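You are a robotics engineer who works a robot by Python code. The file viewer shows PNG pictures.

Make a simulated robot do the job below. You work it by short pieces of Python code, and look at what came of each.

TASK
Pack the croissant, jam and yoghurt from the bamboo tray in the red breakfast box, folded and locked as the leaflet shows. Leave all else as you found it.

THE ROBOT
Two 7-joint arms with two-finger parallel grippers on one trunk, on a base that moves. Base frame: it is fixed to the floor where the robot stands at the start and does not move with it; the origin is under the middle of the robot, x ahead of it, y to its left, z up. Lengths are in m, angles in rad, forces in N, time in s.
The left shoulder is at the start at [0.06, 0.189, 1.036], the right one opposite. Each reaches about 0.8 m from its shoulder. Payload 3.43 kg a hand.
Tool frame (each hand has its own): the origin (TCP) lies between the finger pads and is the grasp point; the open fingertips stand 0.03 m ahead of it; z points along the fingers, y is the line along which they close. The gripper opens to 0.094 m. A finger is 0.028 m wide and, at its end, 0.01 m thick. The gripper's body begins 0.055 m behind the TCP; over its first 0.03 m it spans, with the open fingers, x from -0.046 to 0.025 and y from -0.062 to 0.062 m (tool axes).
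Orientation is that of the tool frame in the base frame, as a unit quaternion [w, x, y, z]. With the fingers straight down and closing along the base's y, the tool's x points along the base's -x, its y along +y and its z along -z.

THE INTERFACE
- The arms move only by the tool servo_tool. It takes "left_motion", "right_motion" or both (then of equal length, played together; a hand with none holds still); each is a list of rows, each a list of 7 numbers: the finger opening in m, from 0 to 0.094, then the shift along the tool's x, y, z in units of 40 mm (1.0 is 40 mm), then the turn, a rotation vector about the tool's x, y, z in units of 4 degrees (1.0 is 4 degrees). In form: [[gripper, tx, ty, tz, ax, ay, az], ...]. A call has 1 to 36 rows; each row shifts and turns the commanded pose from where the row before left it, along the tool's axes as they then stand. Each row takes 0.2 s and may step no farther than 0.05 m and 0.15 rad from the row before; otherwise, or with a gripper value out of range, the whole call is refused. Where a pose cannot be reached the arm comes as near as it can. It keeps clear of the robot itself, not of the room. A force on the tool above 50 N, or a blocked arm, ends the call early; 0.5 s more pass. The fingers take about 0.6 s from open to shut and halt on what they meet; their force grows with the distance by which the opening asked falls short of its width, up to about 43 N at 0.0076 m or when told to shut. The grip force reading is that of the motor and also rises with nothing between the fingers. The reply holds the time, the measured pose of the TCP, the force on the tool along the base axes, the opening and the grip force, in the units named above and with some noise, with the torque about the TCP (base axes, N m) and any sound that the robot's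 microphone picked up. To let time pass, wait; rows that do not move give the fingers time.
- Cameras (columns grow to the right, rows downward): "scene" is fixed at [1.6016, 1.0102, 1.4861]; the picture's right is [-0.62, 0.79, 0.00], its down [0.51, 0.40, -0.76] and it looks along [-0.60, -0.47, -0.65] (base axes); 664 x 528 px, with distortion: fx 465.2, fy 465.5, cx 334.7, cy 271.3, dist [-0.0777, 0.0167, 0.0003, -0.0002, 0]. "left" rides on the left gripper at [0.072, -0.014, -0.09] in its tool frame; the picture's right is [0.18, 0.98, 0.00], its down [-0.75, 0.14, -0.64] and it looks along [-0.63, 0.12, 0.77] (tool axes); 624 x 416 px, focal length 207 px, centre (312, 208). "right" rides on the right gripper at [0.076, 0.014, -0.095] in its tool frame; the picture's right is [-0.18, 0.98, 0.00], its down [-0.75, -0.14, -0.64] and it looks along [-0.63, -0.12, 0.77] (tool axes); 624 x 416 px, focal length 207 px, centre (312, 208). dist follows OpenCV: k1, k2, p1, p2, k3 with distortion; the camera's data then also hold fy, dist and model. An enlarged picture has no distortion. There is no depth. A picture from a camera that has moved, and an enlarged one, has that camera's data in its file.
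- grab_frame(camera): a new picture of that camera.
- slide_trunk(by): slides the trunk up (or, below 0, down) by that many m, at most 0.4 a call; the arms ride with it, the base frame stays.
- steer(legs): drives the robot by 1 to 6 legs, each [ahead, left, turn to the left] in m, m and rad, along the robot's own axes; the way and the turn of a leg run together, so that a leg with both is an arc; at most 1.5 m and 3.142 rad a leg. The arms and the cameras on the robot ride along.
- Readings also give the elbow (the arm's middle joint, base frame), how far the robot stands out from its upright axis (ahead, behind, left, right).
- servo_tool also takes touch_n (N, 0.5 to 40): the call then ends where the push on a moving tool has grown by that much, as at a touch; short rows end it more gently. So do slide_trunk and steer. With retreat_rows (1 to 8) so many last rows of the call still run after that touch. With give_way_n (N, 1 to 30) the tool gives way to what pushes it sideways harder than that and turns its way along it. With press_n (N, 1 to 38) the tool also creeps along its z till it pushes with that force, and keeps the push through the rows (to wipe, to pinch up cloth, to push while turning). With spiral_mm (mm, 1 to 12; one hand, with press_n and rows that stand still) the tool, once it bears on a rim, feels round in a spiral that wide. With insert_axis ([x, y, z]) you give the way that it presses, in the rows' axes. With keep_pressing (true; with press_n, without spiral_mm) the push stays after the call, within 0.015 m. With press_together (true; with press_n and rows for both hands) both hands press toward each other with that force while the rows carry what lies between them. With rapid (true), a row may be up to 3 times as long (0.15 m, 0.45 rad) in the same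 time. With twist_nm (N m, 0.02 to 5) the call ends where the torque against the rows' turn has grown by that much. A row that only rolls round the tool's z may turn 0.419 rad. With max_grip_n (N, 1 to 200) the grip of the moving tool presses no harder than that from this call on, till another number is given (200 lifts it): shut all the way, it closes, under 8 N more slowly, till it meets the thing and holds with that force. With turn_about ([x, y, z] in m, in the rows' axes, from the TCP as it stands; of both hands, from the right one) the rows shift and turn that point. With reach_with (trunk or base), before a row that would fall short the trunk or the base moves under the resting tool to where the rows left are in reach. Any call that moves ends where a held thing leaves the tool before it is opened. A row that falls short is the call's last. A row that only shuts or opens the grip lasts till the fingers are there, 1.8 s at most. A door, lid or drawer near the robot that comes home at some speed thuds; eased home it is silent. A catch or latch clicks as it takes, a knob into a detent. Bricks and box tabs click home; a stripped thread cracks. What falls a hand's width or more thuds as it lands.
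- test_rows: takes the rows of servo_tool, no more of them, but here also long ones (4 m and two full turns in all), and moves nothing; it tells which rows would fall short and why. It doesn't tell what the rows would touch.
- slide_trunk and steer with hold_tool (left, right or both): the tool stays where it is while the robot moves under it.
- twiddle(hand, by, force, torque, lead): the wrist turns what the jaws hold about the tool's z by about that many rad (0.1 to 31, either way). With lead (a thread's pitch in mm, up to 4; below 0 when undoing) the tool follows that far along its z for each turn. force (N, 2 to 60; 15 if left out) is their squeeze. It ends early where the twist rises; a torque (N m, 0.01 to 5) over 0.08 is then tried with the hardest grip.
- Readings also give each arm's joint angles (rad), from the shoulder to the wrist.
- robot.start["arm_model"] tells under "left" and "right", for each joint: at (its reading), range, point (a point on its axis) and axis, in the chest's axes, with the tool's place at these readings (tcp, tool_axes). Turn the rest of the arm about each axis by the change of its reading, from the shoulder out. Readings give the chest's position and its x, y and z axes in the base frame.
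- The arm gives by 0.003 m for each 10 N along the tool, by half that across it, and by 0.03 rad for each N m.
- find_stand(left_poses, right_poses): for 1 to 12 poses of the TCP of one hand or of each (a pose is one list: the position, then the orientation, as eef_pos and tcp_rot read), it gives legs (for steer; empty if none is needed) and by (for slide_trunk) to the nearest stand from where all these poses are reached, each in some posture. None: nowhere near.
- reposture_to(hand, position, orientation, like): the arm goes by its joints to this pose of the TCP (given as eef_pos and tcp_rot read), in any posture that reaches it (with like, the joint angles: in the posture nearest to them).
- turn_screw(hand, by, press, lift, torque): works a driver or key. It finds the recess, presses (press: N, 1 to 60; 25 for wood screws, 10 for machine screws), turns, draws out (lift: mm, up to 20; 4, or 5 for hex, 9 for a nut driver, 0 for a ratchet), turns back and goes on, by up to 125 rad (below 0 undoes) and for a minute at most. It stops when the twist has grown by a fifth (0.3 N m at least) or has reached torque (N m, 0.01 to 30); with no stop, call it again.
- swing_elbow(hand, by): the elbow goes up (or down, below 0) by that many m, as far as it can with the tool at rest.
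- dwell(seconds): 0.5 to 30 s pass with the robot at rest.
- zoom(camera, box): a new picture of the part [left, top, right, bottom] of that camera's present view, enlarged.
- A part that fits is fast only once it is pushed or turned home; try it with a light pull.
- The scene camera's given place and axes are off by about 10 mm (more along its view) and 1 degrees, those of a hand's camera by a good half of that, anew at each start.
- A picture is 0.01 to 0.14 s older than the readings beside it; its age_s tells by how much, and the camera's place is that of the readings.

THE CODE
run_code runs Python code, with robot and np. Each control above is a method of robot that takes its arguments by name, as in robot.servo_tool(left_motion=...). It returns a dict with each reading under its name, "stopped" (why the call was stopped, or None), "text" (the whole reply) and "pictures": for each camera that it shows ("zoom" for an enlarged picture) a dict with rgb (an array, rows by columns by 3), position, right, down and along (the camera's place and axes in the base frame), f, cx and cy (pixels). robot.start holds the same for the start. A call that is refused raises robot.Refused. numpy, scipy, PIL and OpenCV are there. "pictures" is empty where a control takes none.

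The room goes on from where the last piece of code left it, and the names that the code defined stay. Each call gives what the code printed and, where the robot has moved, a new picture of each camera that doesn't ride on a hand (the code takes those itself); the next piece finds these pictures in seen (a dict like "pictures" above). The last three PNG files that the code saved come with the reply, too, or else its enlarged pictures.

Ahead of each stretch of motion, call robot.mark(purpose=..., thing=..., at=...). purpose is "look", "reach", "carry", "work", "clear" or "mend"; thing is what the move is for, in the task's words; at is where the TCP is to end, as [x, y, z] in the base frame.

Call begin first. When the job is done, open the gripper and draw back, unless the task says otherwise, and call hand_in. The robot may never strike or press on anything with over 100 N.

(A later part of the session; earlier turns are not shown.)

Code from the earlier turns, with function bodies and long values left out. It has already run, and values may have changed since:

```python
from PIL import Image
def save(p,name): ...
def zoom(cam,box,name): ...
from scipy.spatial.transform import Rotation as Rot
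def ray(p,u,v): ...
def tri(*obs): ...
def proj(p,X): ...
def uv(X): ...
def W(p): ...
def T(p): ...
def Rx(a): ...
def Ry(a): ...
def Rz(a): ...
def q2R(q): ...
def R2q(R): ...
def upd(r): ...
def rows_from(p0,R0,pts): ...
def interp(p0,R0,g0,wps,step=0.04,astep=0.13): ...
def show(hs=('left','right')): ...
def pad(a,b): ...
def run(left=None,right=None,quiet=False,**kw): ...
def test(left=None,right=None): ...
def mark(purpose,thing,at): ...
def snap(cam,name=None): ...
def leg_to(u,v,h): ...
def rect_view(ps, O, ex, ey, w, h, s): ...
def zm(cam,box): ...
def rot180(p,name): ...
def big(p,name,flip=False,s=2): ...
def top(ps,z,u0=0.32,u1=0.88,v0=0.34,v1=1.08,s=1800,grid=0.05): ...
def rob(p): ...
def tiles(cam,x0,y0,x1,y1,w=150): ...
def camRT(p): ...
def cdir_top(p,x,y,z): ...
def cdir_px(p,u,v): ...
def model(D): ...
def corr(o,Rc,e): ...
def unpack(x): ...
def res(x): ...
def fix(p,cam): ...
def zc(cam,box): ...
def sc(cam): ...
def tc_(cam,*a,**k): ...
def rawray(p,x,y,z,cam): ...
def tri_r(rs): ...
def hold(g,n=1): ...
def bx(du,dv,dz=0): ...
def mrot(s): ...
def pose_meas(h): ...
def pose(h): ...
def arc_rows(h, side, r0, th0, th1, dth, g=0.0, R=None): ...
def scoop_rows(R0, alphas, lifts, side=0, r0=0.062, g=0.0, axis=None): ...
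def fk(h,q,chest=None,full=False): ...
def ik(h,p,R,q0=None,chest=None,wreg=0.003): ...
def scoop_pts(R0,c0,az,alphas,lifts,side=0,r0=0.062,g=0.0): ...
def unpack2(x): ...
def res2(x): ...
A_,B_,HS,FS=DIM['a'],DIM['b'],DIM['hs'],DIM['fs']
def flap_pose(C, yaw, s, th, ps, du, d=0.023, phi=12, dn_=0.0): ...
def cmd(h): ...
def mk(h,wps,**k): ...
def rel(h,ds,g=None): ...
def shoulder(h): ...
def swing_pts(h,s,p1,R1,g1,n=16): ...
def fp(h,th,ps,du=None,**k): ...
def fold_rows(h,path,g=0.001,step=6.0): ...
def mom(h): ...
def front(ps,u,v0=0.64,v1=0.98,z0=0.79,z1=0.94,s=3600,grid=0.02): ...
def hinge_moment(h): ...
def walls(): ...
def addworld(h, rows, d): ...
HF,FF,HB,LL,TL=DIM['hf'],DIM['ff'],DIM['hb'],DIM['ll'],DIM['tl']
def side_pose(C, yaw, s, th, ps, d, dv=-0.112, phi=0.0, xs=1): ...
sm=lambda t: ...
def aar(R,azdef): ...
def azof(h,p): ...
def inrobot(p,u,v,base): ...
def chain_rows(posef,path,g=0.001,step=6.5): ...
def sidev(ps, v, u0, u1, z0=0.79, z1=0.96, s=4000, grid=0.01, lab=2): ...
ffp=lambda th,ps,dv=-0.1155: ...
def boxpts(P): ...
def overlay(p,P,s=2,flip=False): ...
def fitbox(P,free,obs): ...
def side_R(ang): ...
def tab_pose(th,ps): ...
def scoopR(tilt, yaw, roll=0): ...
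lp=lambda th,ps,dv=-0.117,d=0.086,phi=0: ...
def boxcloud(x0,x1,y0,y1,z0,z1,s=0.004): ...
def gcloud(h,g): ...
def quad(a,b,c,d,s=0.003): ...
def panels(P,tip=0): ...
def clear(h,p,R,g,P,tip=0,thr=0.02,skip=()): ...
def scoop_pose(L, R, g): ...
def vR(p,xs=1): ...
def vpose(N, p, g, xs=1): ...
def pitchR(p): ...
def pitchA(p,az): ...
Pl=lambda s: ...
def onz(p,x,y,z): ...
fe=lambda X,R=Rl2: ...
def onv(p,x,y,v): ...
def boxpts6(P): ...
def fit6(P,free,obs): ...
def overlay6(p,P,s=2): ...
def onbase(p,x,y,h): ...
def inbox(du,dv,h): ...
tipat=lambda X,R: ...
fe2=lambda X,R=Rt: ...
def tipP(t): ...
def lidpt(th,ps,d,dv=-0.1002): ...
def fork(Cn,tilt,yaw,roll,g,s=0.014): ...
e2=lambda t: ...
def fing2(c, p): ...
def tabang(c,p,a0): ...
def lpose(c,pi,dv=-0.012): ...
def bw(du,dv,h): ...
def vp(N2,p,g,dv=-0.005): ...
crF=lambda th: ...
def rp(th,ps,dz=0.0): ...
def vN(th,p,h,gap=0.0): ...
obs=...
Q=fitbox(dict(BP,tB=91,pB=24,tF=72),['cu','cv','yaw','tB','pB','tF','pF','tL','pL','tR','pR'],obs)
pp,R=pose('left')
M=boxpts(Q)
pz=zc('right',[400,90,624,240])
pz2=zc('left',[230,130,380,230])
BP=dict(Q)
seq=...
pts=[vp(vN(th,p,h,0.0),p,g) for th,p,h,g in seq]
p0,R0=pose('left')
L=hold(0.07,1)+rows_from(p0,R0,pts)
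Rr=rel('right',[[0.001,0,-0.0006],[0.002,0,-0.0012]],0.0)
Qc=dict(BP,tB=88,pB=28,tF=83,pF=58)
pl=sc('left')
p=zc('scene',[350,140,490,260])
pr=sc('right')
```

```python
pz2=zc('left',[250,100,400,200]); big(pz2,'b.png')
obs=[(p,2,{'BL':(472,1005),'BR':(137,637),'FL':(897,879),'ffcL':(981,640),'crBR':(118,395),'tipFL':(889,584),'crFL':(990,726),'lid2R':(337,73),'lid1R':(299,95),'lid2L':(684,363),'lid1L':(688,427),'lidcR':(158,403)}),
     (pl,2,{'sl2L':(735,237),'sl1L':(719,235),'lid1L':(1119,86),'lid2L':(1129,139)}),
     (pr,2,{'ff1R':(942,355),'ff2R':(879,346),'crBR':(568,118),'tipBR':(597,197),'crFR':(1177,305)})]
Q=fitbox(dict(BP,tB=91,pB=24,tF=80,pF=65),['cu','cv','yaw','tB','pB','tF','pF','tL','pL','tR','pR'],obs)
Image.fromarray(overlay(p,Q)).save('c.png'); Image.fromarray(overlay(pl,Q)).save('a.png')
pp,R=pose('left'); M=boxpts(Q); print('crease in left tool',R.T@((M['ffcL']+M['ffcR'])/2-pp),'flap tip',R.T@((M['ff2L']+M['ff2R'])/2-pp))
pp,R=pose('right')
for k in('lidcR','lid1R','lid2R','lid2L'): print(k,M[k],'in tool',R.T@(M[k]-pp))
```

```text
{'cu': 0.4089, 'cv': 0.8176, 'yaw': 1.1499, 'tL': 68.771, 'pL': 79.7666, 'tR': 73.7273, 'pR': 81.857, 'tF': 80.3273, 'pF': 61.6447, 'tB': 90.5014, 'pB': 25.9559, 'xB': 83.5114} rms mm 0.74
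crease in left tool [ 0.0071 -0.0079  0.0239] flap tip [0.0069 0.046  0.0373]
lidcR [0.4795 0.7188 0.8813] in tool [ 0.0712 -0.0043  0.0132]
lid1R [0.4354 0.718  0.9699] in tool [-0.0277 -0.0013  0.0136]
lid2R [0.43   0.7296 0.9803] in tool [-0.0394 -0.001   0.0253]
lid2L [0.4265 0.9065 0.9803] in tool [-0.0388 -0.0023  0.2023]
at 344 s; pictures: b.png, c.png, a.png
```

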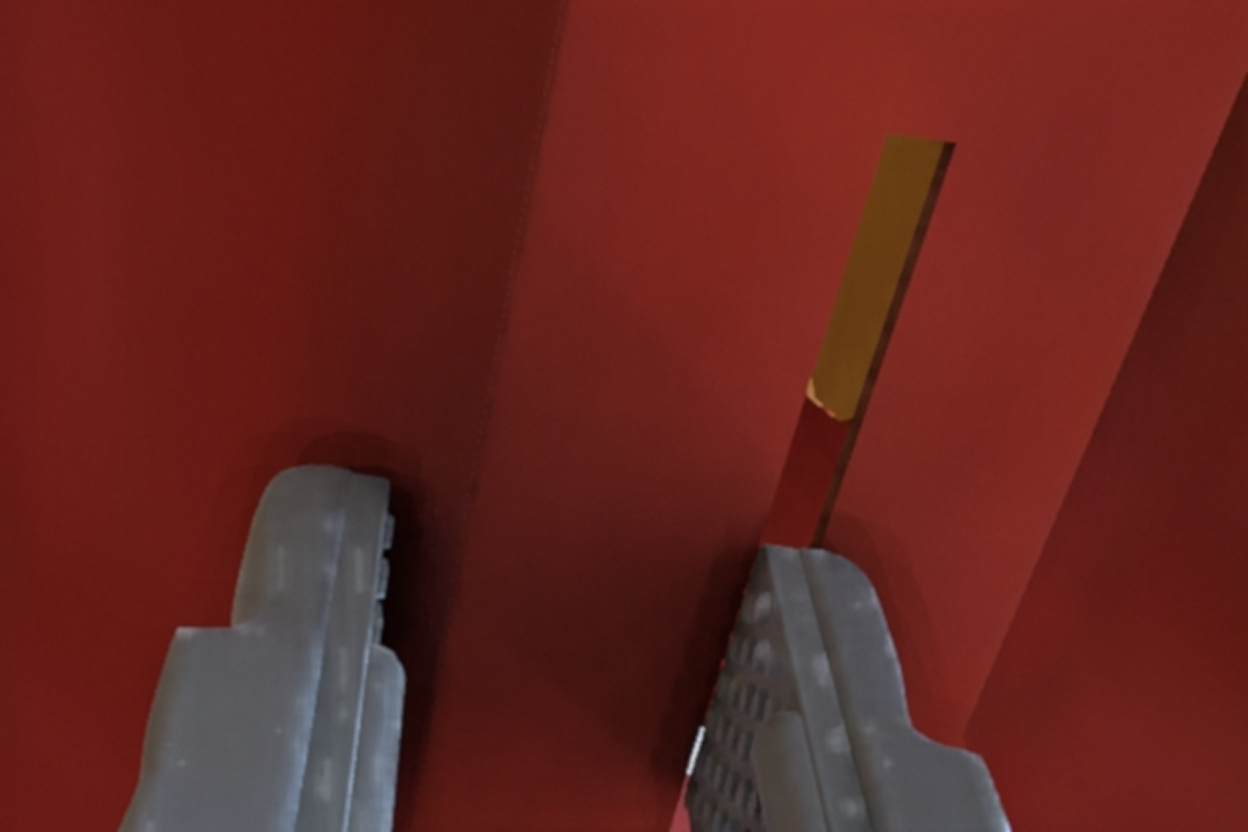

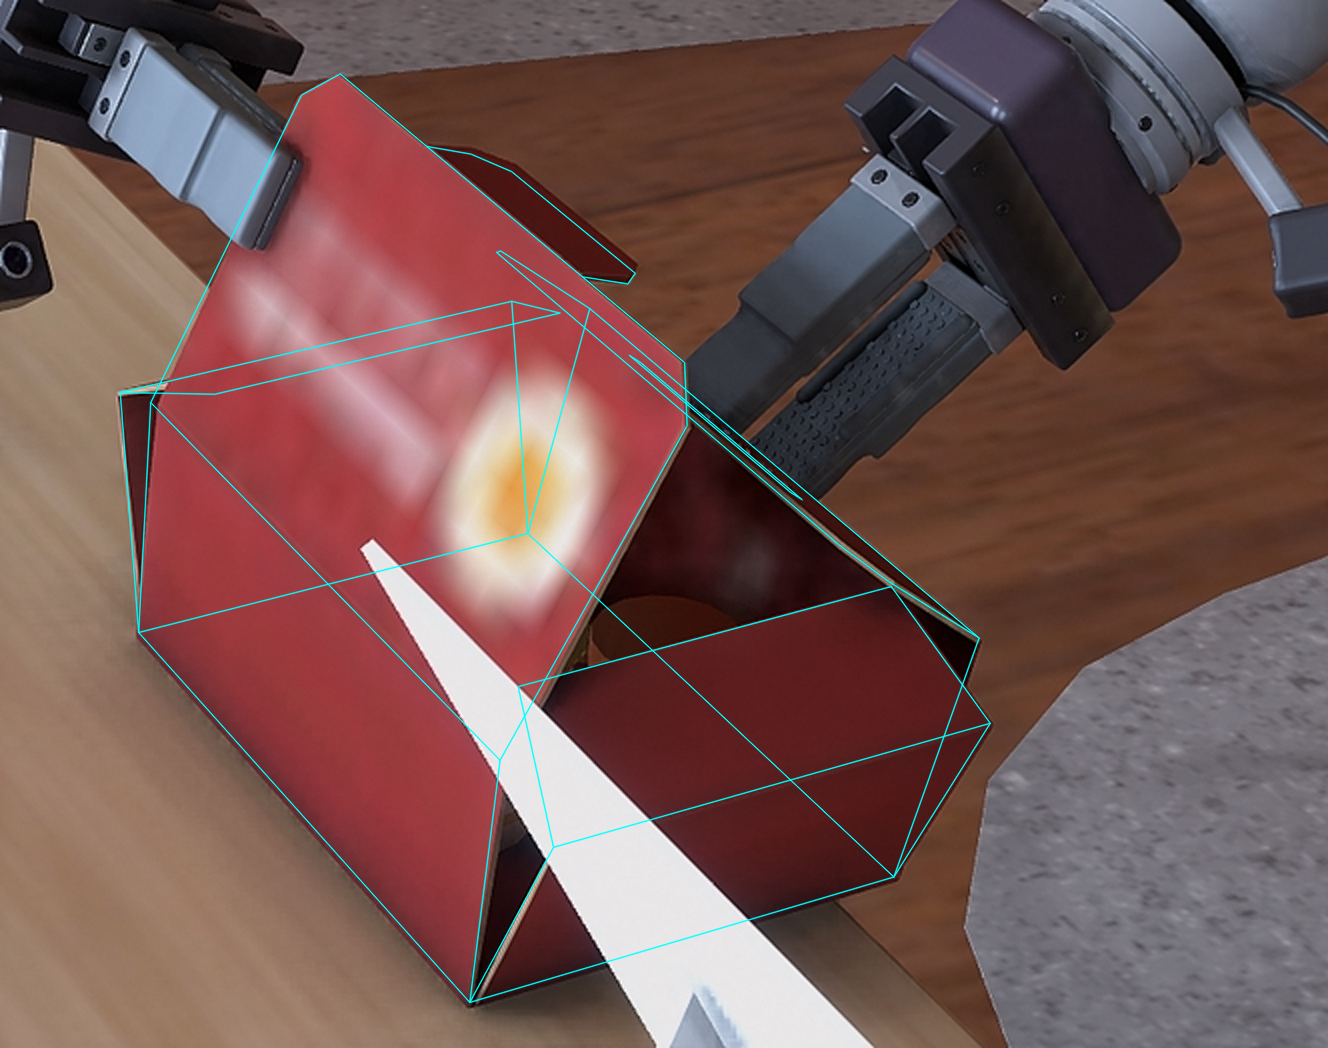

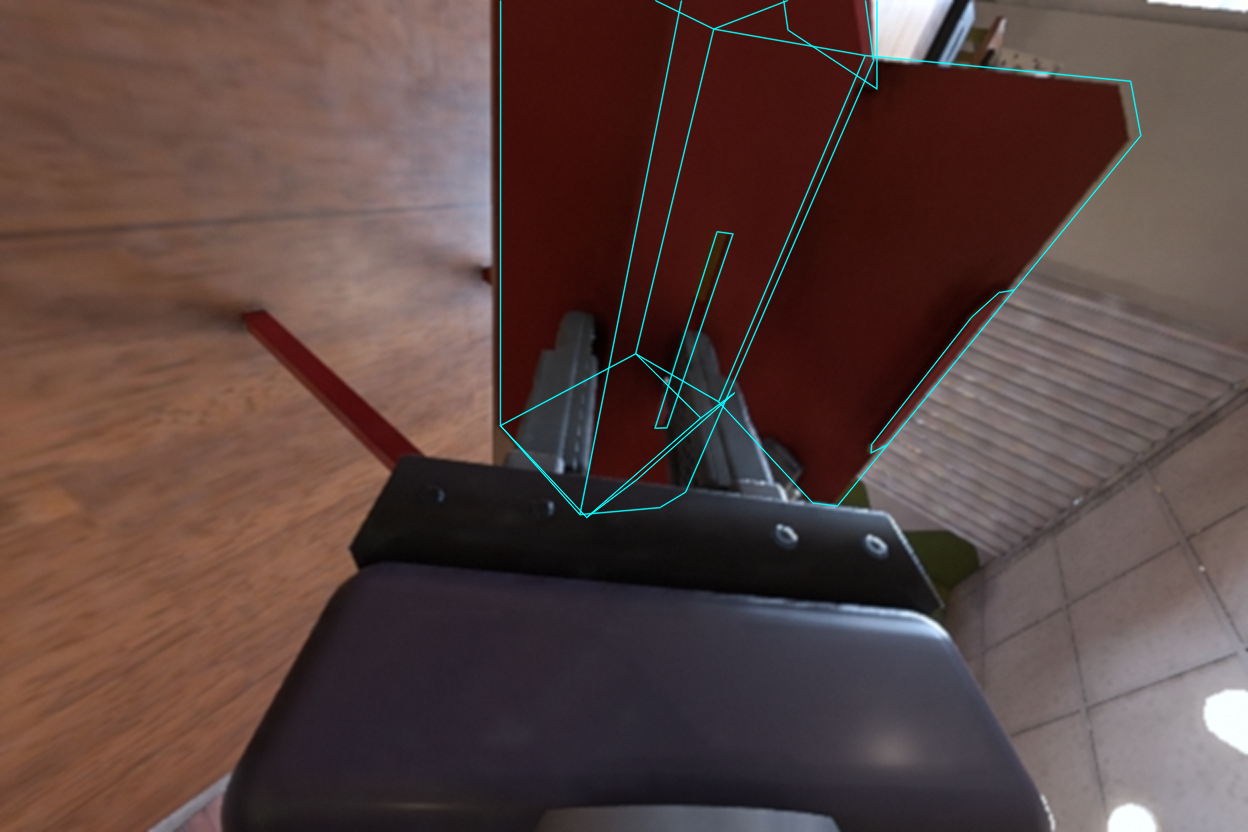

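```python
BP=dict(Q); BP['cu']+=0.0008
p0,R0=cmd('left')
pe,Re,ge=vp([-A_-0.0012,HF+0.0008+0.0015-0.025*np.sin(np.radians(47))],47,0.025,dv=-0.007)
pe=pe+np.array([0.0012,0,-0.0008])   # give of the arm
print(pe-p0)
L=mk('left',[(pe,Re,ge,0.0022)]); print(len(L))
Rr=rel('right',[np.array([0.004,0,-0.0002])*s for s in np.linspace(0.2,1,5)],0.0)
mark('work','front wall and its slotted flap (fold over the side flaps)',pe)
r=run(L,Rr); print(mom('left'),mom('right'))
Qc=dict(BP,tB=88,pB=28,tF=90,pF=86)
pl=sc('left'); p=zc('scene',[350,140,490,260]); pr=sc('right')
Image.fromarray(overlay(pl,Qc)).save('a.png'); Image.fromarray(overlay(p,Qc)).save('c.png'); Image.fromarray(overlay(pr,Qc)).save('b.png')
```

```text
[ 0.0132  0.0005 -0.0061]
7
left p [0.3258 0.8103 0.8953] z [ 0.737  0.016 -0.676] y [0.676 0.015 0.737] F [-0.8 -1.8  2.4] w 0.0255 gf 1.3 q [-0.555, 0.084, 1.484, 1.326, -2.393, 0.634, 1.344] elb [0.088 0.861 1.287]
right p [0.4497 0.7051 0.9439] z [-0.031  1.     0.001] y [-0.909 -0.027 -0.417] F [0.7 0.  0.7] w 0.0009 gf 30.2 q [0.138, 1.443, 0.344, 0.579, -1.689, -1.689, 0.335] elb [0.241 0.531 1.115]
t 345.9 base [-0.1138  0.7584] -0.003 chest z 1.1631 stopped None
  >> left joints allow a turn about the tool's z of: [4.538, -1.745]
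  >> right joints allow a turn about the tool's z of: [2.618, -3.491]
[-0.008 -0.027 -0.02 ] [-0.058  0.003 -0.08 ]
at 346 s; pictures: scene, a.png, c.png, b.png
```

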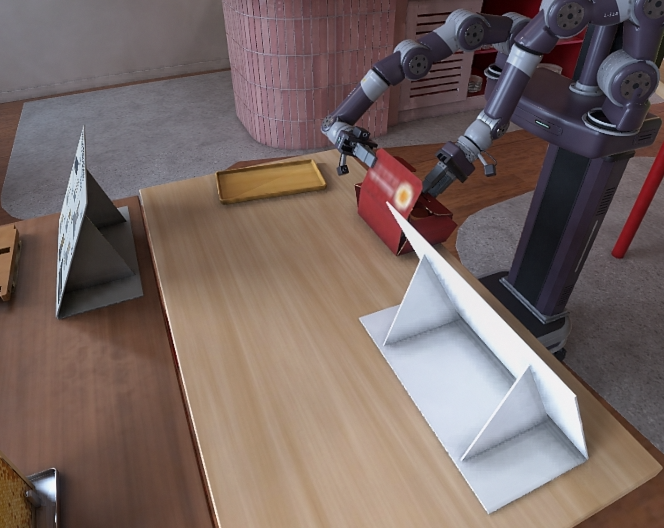

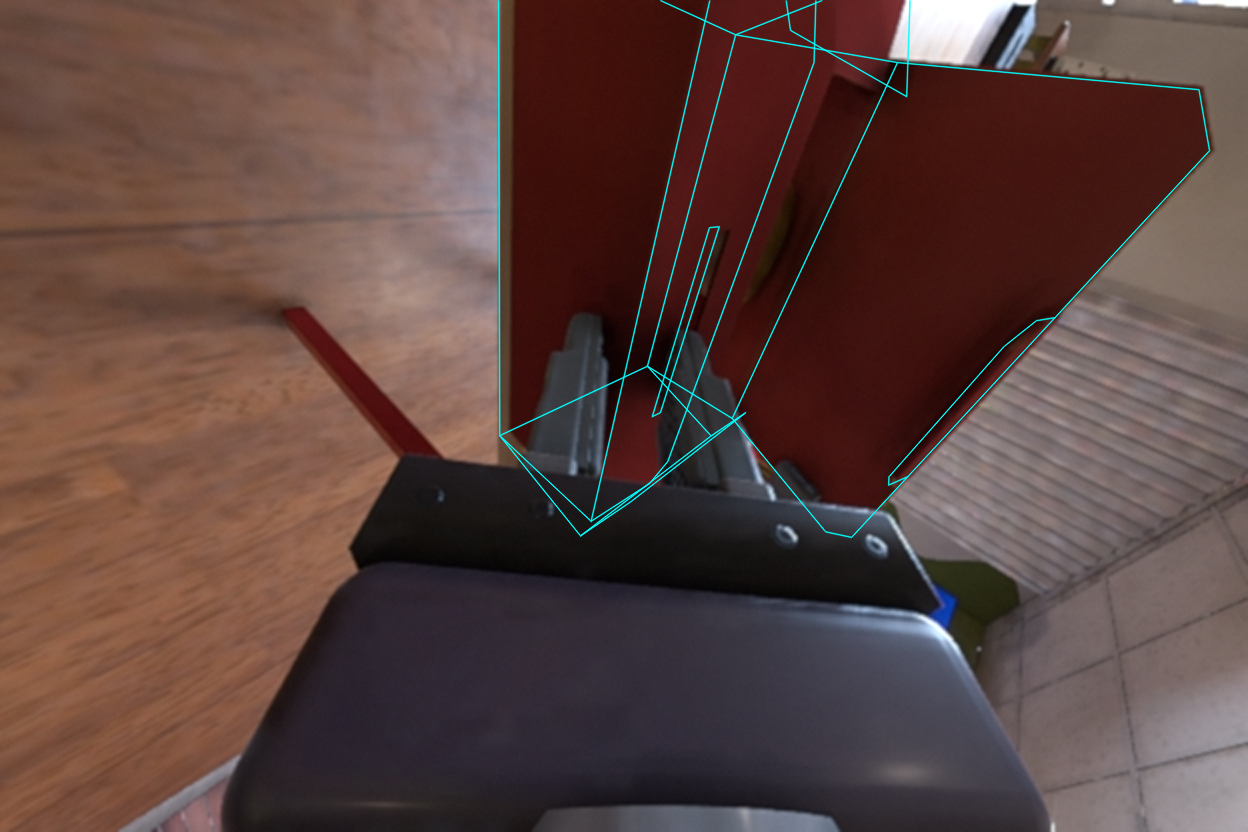

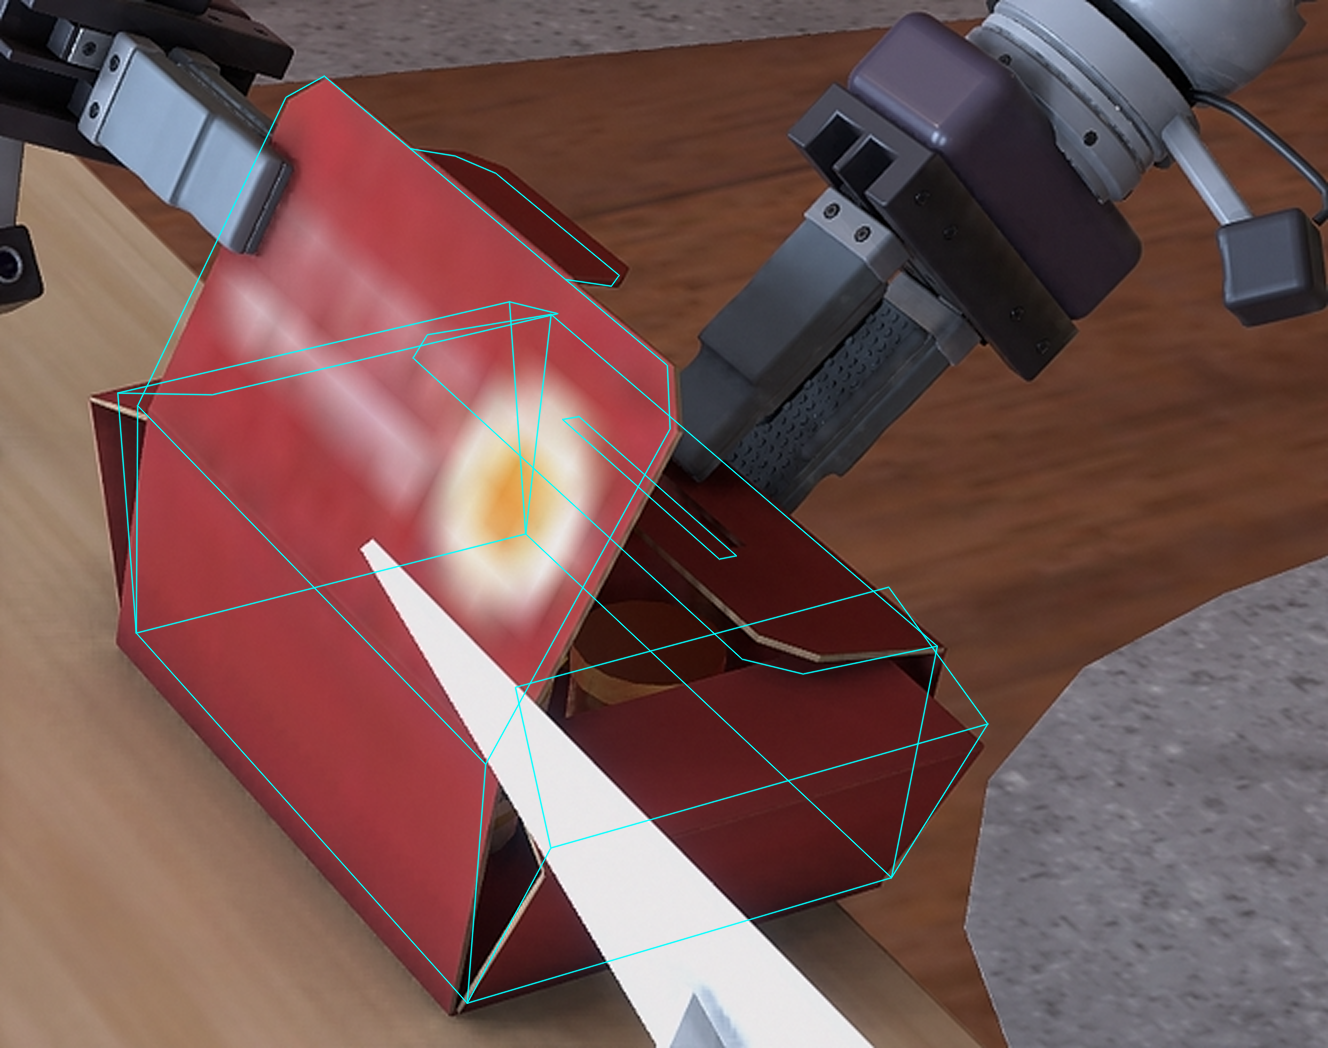

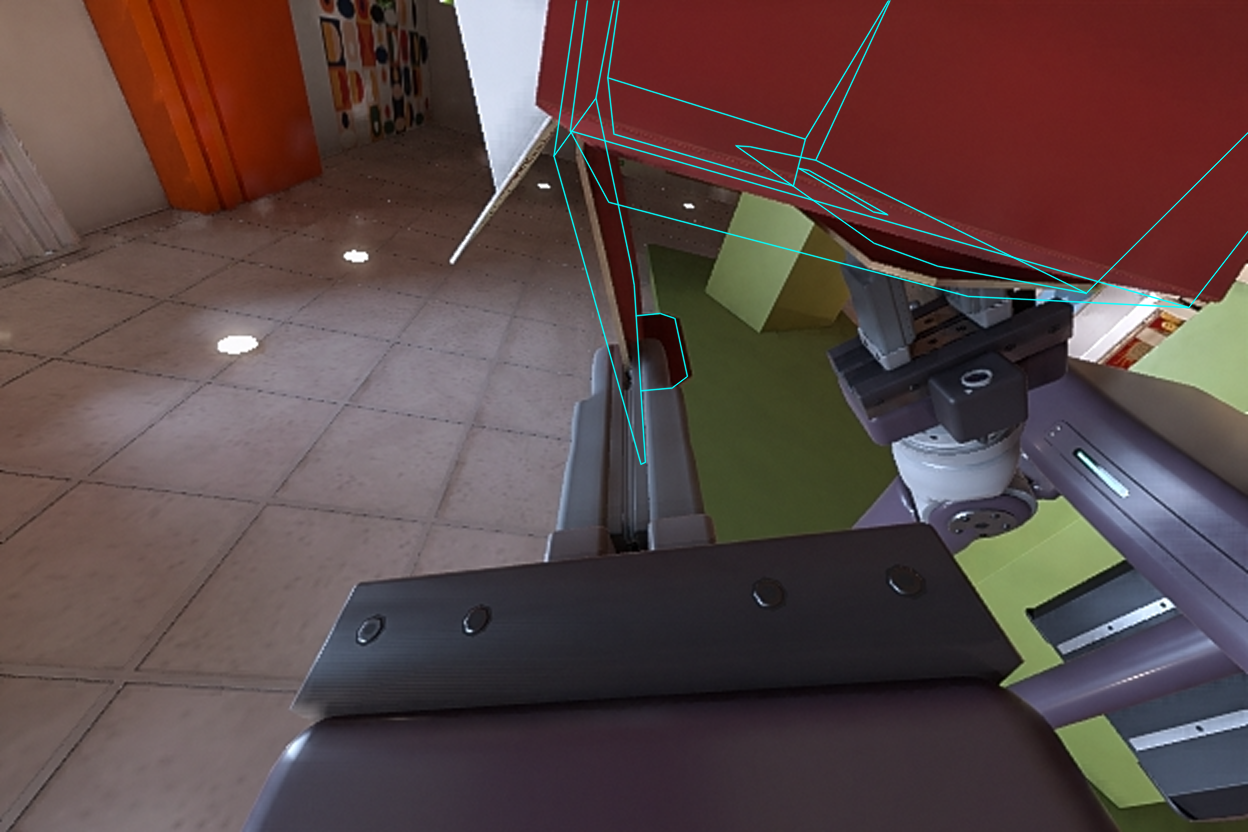

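```python
pz2=zc('left',[280,80,430,180]); big(pz2,'b.png')
obs=[(p,2,{'BL':(455,1014),'BR':(117,643),'FL':(880,885),'ffcL':(945,652),'ff1L':(820,659),'ff2L':(757,639),'crBR':(91,399),'crFL':(984,746),'crBL':(543,876),'lid2R':(326,77),'lid1R':(289,99),'lid2L':(677,366),'lid1L':(682,430),'lidcR':(148,412),'tabtL':(628,269)}),
     (pl,2,{'sl2L':(729,230),'sl1L':(716,229),'lid1L':(1202,87),'lid2L':(1213,149),'ff2L':(838,62),'tipBL':(883,94)}),
     (pr,2,{'ff1R':(936,283),'ff2R':(868,266),'crBR':(536,105),'crFR':(1218,300)})]
Q=fitbox(dict(BP,tB=91,pB=24,tF=86,pF=80,tL=64,pL=100,tR=68,pR=100),['cu','cv','yaw','tB','pB','xB','tF','pF','tL','pL','tR'],obs)
Image.fromarray(overlay(p,Q)).save('c.png'); Image.fromarray(overlay(pl,Q)).save('a.png')
pp,R=pose('left'); M=boxpts(Q); print('crease in left tool',R.T@((M['ffcL']+M['ffcR'])/2-pp),'flap tip',R.T@((M['ff2L']+M['ff2R'])/2-pp))
pp,R=pose('right')
for k in('lidcR','lid1R','lid2R','lid2L'): print(k,M[k],'in tool',R.T@(M[k]-pp))
```

```text
{'cu': 0.4153, 'cv': 0.8191, 'yaw': 1.2907, 'tL': 65.3131, 'pL': 96.6692, 'tR': 67.618, 'pR': 100, 'tF': 84.4877, 'pF': 83.9455, 'tB': 93.5283, 'pB': 21.9292, 'xB': 80.0854} rms mm 0.68
crease in left tool [ 0.0068 -0.0034  0.0205] flap tip [0.0068 0.0416 0.0531]
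lidcR [0.482  0.7204 0.8812] in tool [ 0.0707 -0.0037  0.0142]
lid1R [0.4395 0.7194 0.9705] in tool [-0.0282 -0.0022  0.0146]
lid2R [0.4342 0.731  0.981 ] in tool [-0.0399 -0.0022  0.0264]
lid2L [0.4302 0.9079 0.981 ] in tool [-0.039  -0.0034  0.2033]
at 346 s; pictures: b.png, c.png, a.png
```

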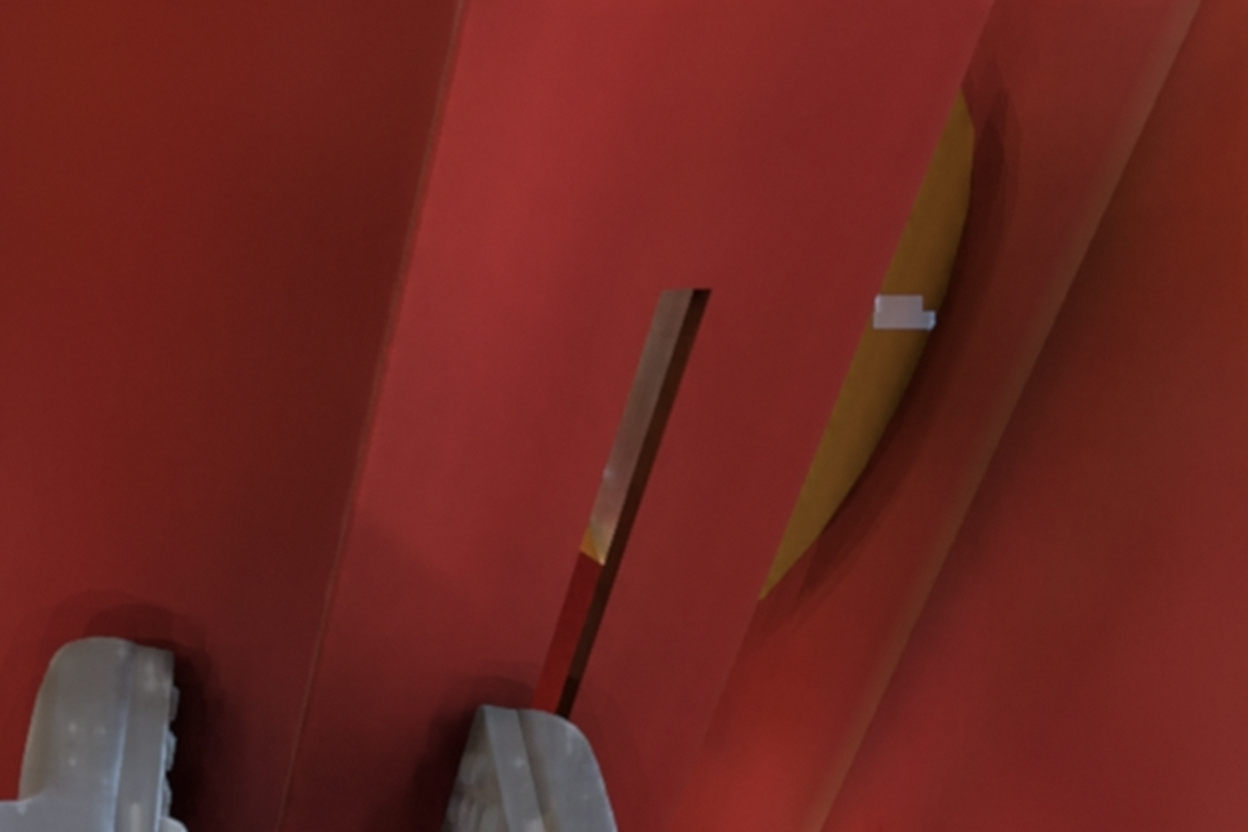

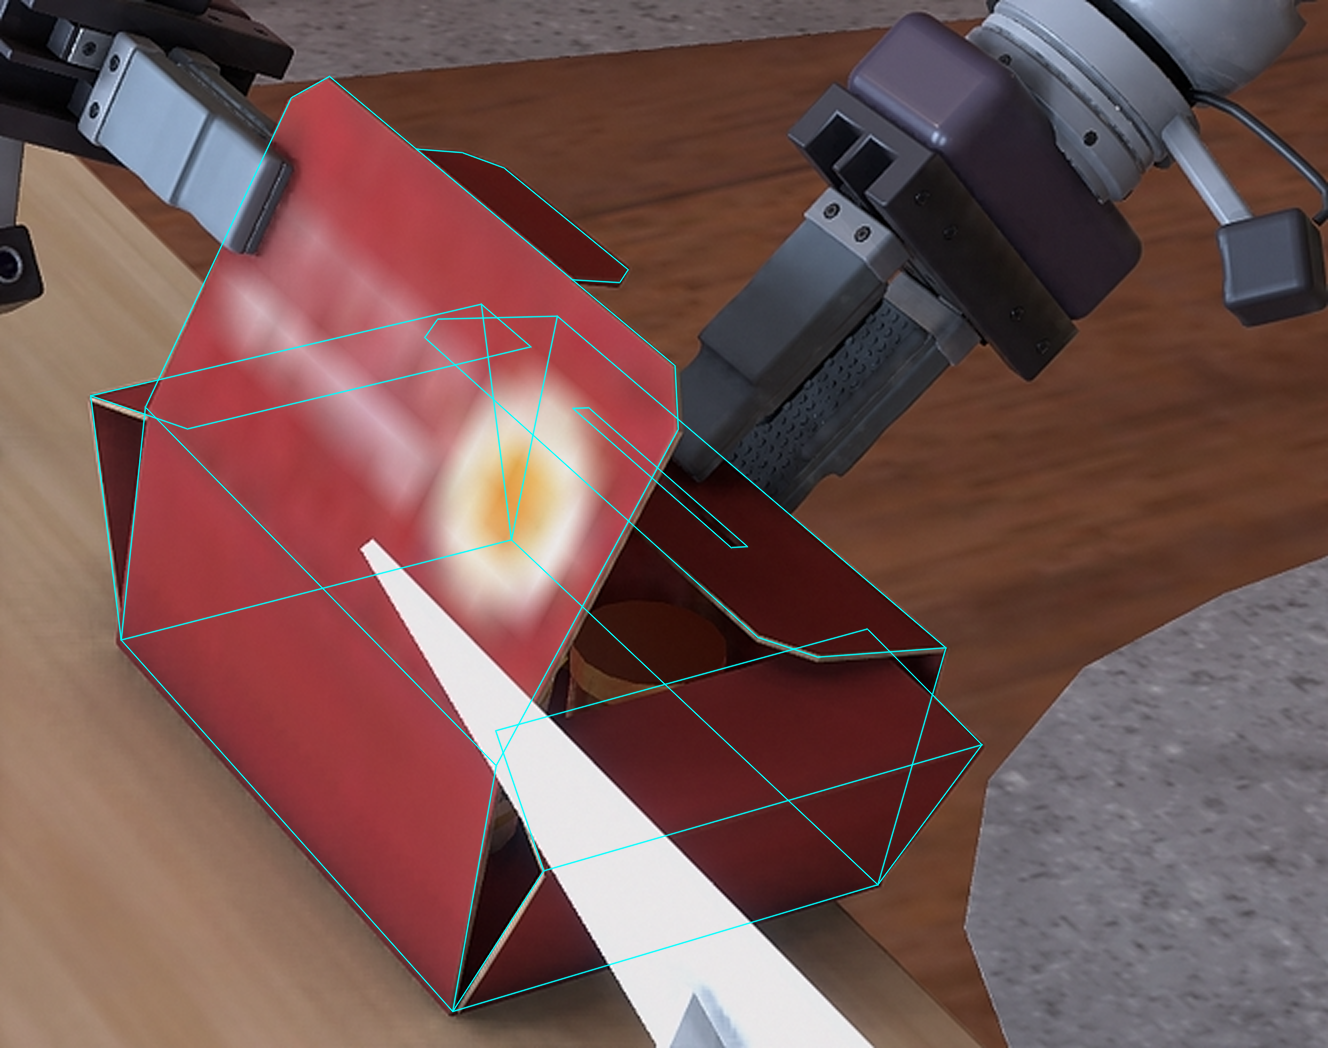

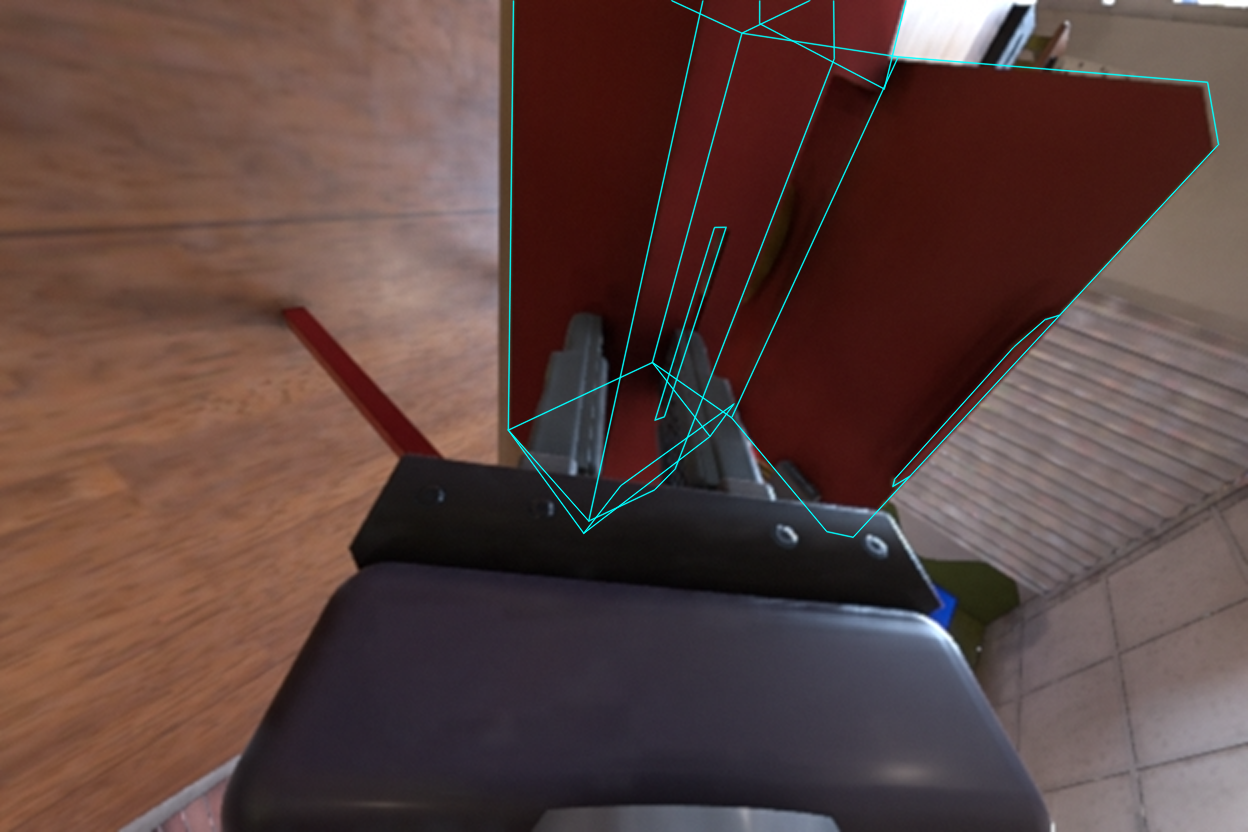

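```python
BP=dict(Q)
pp,R=cmd('right'); CT=np.array([0.0715,-0.001,0.0])
c0=pp+R@CT; Rb=Rz(BP['yaw'])
def gam(R):
    x=Rz(-BP['yaw'])@R[:,0]; return np.degrees(np.arctan2(-x[2],-x[0]))%360
print(c0,gam(R))
def lidmove(dg,dc,n):
    pp,R=cmd('right'); c0=pp+R@CT; pts=[]
    for s in np.linspace(1/n,1,n):
        Rn=R@Rot.from_rotvec([0,0,-np.radians(dg*s)]).as_matrix(); pts.append((c0+Rz(BP['yaw'])@np.array(dc)*s-Rn@CT,Rn,0.0))
    return rows_from(pp,R,pts),pts[-1]
Rr,e=lidmove(157-gam(R),[0.006,0,0.0],10); print(e[0],gam(e[1]))
L=rel('left',[np.array([0.0005,0,-0.0025])*s for s in(0.33,0.66,1)])
Qc=dict(BP,tB=89,pB=68,xB=80); print(clear('right',e[0],e[1],0.001,Qc,0,0.025,skip=('lid',)),clear('left',*pose('left'),0.025,Qc,0,0.02))
test(L,Rr)
mark('work','lid of the red breakfast box (fold over)',e[0])
r=run(L,Rr); print(mom('left'),mom('right'))
pl=zc('left',[280,60,490,200]); p=zc('scene',[350,150,480,260]); pr=sc('right')
Image.fromarray(overlay(pl,Qc)).save('a.png'); Image.fromarray(overlay(p,Qc)).save('c.png'); Image.fromarray(overlay(pr,Qc)).save('b.png')
```

```text
[0.4803 0.7062 0.8793] 114.6217873742997
[0.4202 0.7042 0.9063] 157.00050082292503
[('f+', 'wallR', 0.0148), ('f+', 'flapR', 0.0094), ('f+', 'fflap', 0.0142), ('f-', 'flapR', 0.021), ('cam', 'tray', 0.0193)] [('f+', 'front', 0.0159), ('f+', 'fflap', 0.0017), ('f+', 'tab', 0.015), ('f-', 'front', 0.0012), ('f-', 'fflap', 0.0091)]
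every row is in reach
left p [0.3266 0.8095 0.8936] z [ 0.74   0.019 -0.672] y [0.672 0.016 0.74 ] F [-1.1 -0.3  4. ] w 0.0252 gf 1.0 q [-0.557, 0.101, 1.484, 1.311, -2.391, 0.641, 1.346] elb [0.09  0.86  1.287]
right p [0.4206 0.7035 0.9076] z [-0.03   1.     0.005] y [-0.38  -0.007 -0.925] F [0.3 1.6 4.5] w 0.0009 gf 30.3 q [0.148, 1.426, 0.532, 0.494, -1.707, -1.688, -0.499] elb [0.231 0.529 1.095]
t 348.3 base [-0.1138  0.7584] -0.003 chest z 1.1636 stopped None
  >> left joints allow a turn about the tool's z of: [4.538, -1.745]
  >> right joints allow a turn about the tool's z of: [3.491, -2.618]
[ 0.002 -0.089 -0.01 ] [ 0.058 -0.151  0.04 ]
at 348 s; pictures: scene, a.png, c.png, b.png
```

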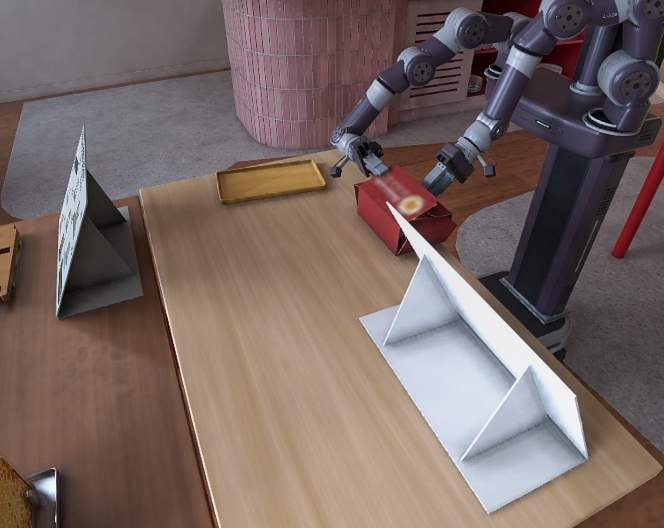

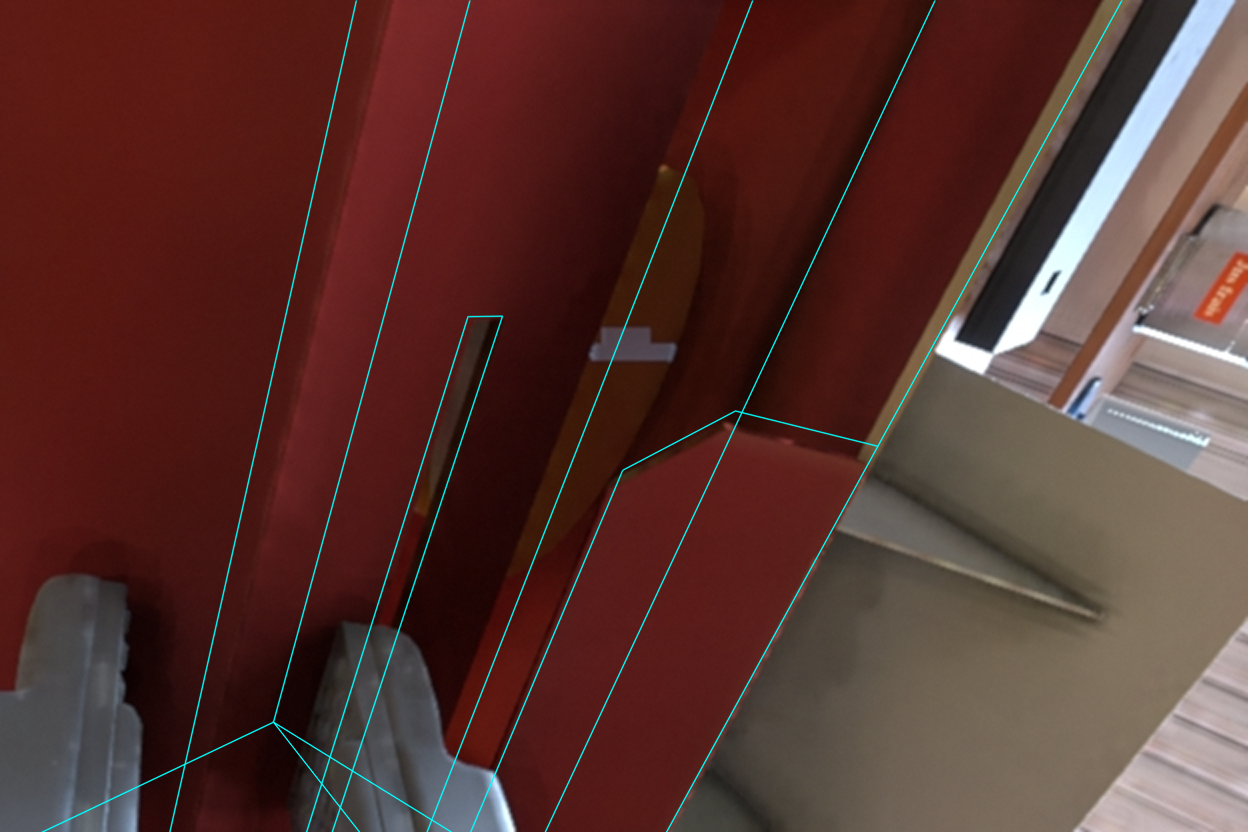

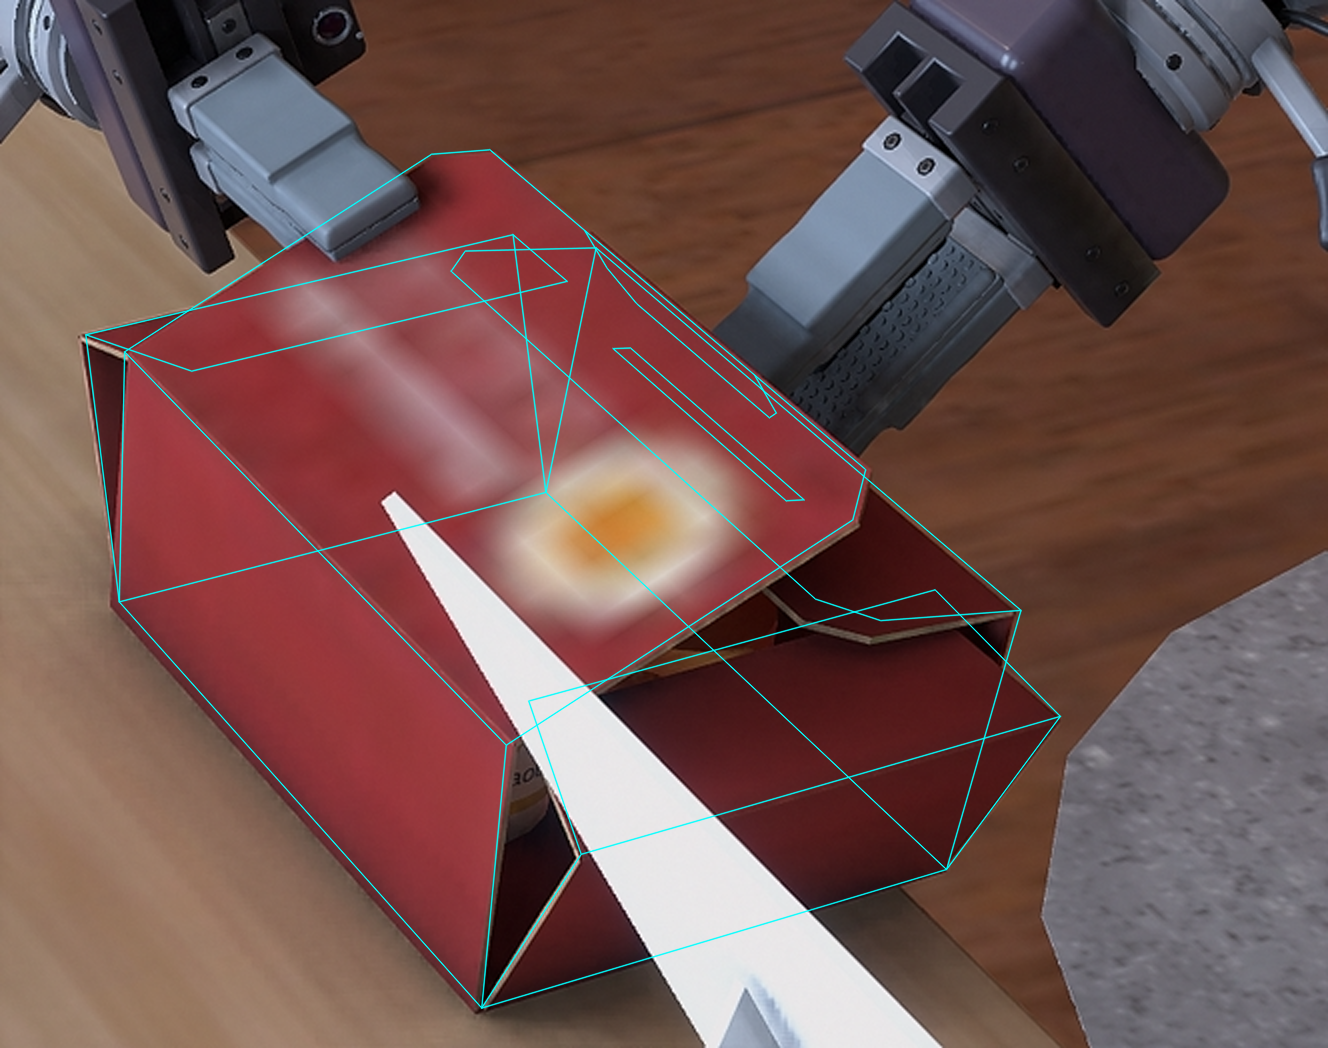

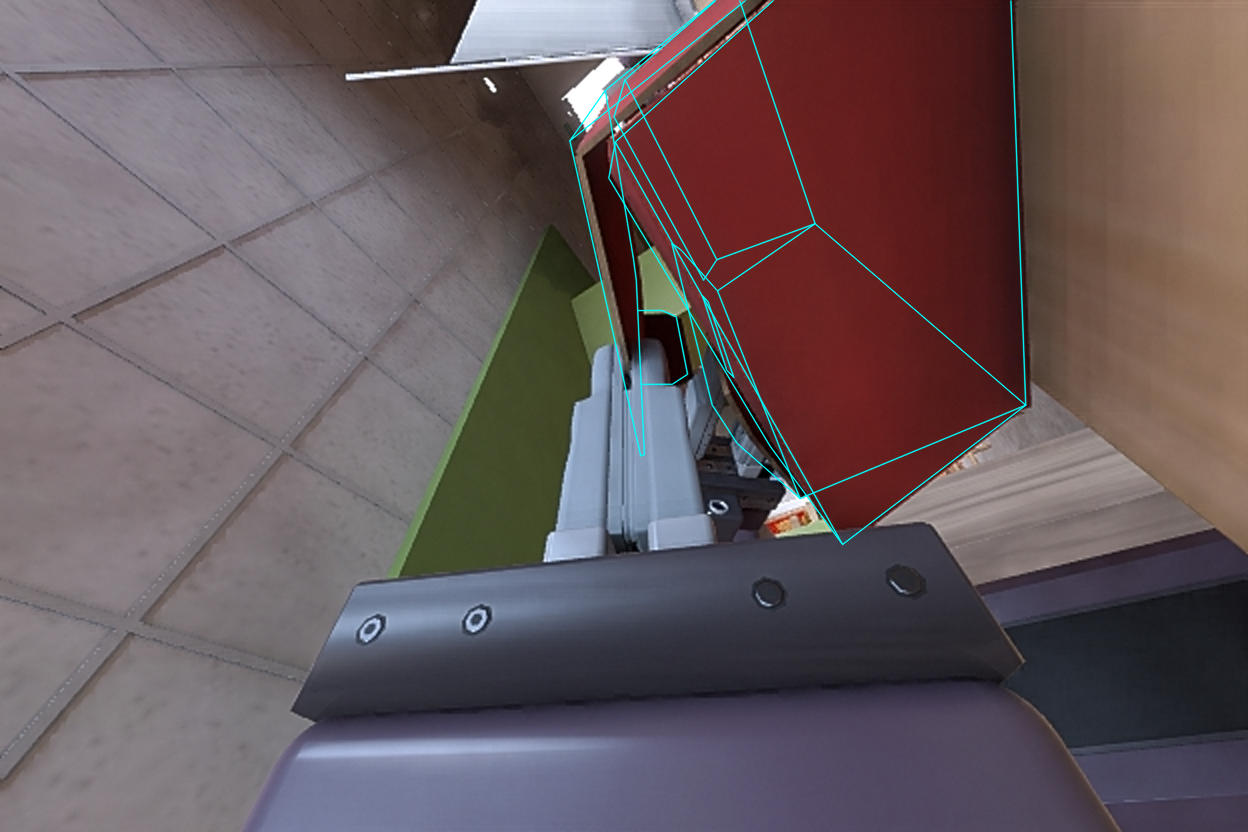

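```python
obs=[(p,2,{'BL':(480,1011),'BR':(112,605),'FL':(946,871),'ffcL':(1018,612),'ff1L':(870,641),'ff2L':(801,622),'crBR':(81,338),'crFL':(1060,717),'crBL':(579,857),'lid2R':(491,150),'lid1R':(433,154),'lid2L':(869,470),'lid1L':(858,524),'lidcR':(130,351),'lidcL':(513,745)}),
     (pl,2,{'sl2L':(499,317),'sl1L':(470,317),'tabtL':(620,476),'tabsL':(724,425),'tabrL':(861,458)}),
     (pr,2,{'lidcR':(580,153),'FR':(1029,406)})]
Q=fitbox(dict(BP,tB=90,pB=67,tF=85,pF=92,tL=64,pL=103),['cu','cv','yaw','tB','pB','xB','tF','pF','tL','tR'],obs)
Image.fromarray(overlay(p,Q)).save('c.png'); Image.fromarray(overlay(pl,Q)).save('a.png')
M=boxpts(Q)
def b2(X): return (Rz(-Q['yaw'])@(X-[Q['cu'],Q['cv'],0.8012])).round(4)
for k in('sl1L','sl2L','tabtL','tabrL','ff2L','lidcL','ffcL'): print(k,b2(M[k]))
pp,R=pose('right')
for k in('lidcR','lid1R','lid2R','lid2L','tabtR'): print(k,M[k],'in tool',R.T@(M[k]-pp))
```

```text
{'cu': 0.4164, 'cv': 0.819, 'yaw': 1.4844, 'tL': 64.8971, 'pL': 103, 'tR': 67.8548, 'pR': 100, 'tF': 85.5882, 'pF': 88.5928, 'tB': 90.7842, 'pB': 66.5514, 'xB': 72.7478} rms mm 0.57
sl1L [-0.0492  0.0416  0.0805]
sl2L [-0.0435  0.0416  0.0811]
tabtL [-0.0492  0.0315  0.1043]
tabrL [-0.0338  0.0401  0.1227]
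ff2L [-0.0201  0.0885  0.0835]
lidcL [0.0683 0.1002 0.0801]
ffcL [-0.0754  0.1002  0.0779]
lidcR [0.4872 0.7207 0.8813] in tool [ 0.0721 -0.0011  0.0151]
lid1R [0.396  0.7183 0.9194] in tool [-0.0268 -0.0017  0.0156]
lid2R [0.3849 0.7297 0.9239] in tool [-0.0385 -0.0017  0.0274]
lid2L [0.3803 0.9066 0.9239] in tool [-0.0375 -0.0011  0.2043]
tabtR [0.368  0.7863 0.9055] in tool [-0.0454  0.0213  0.0843]
at 348 s; pictures: c.png, a.png
```

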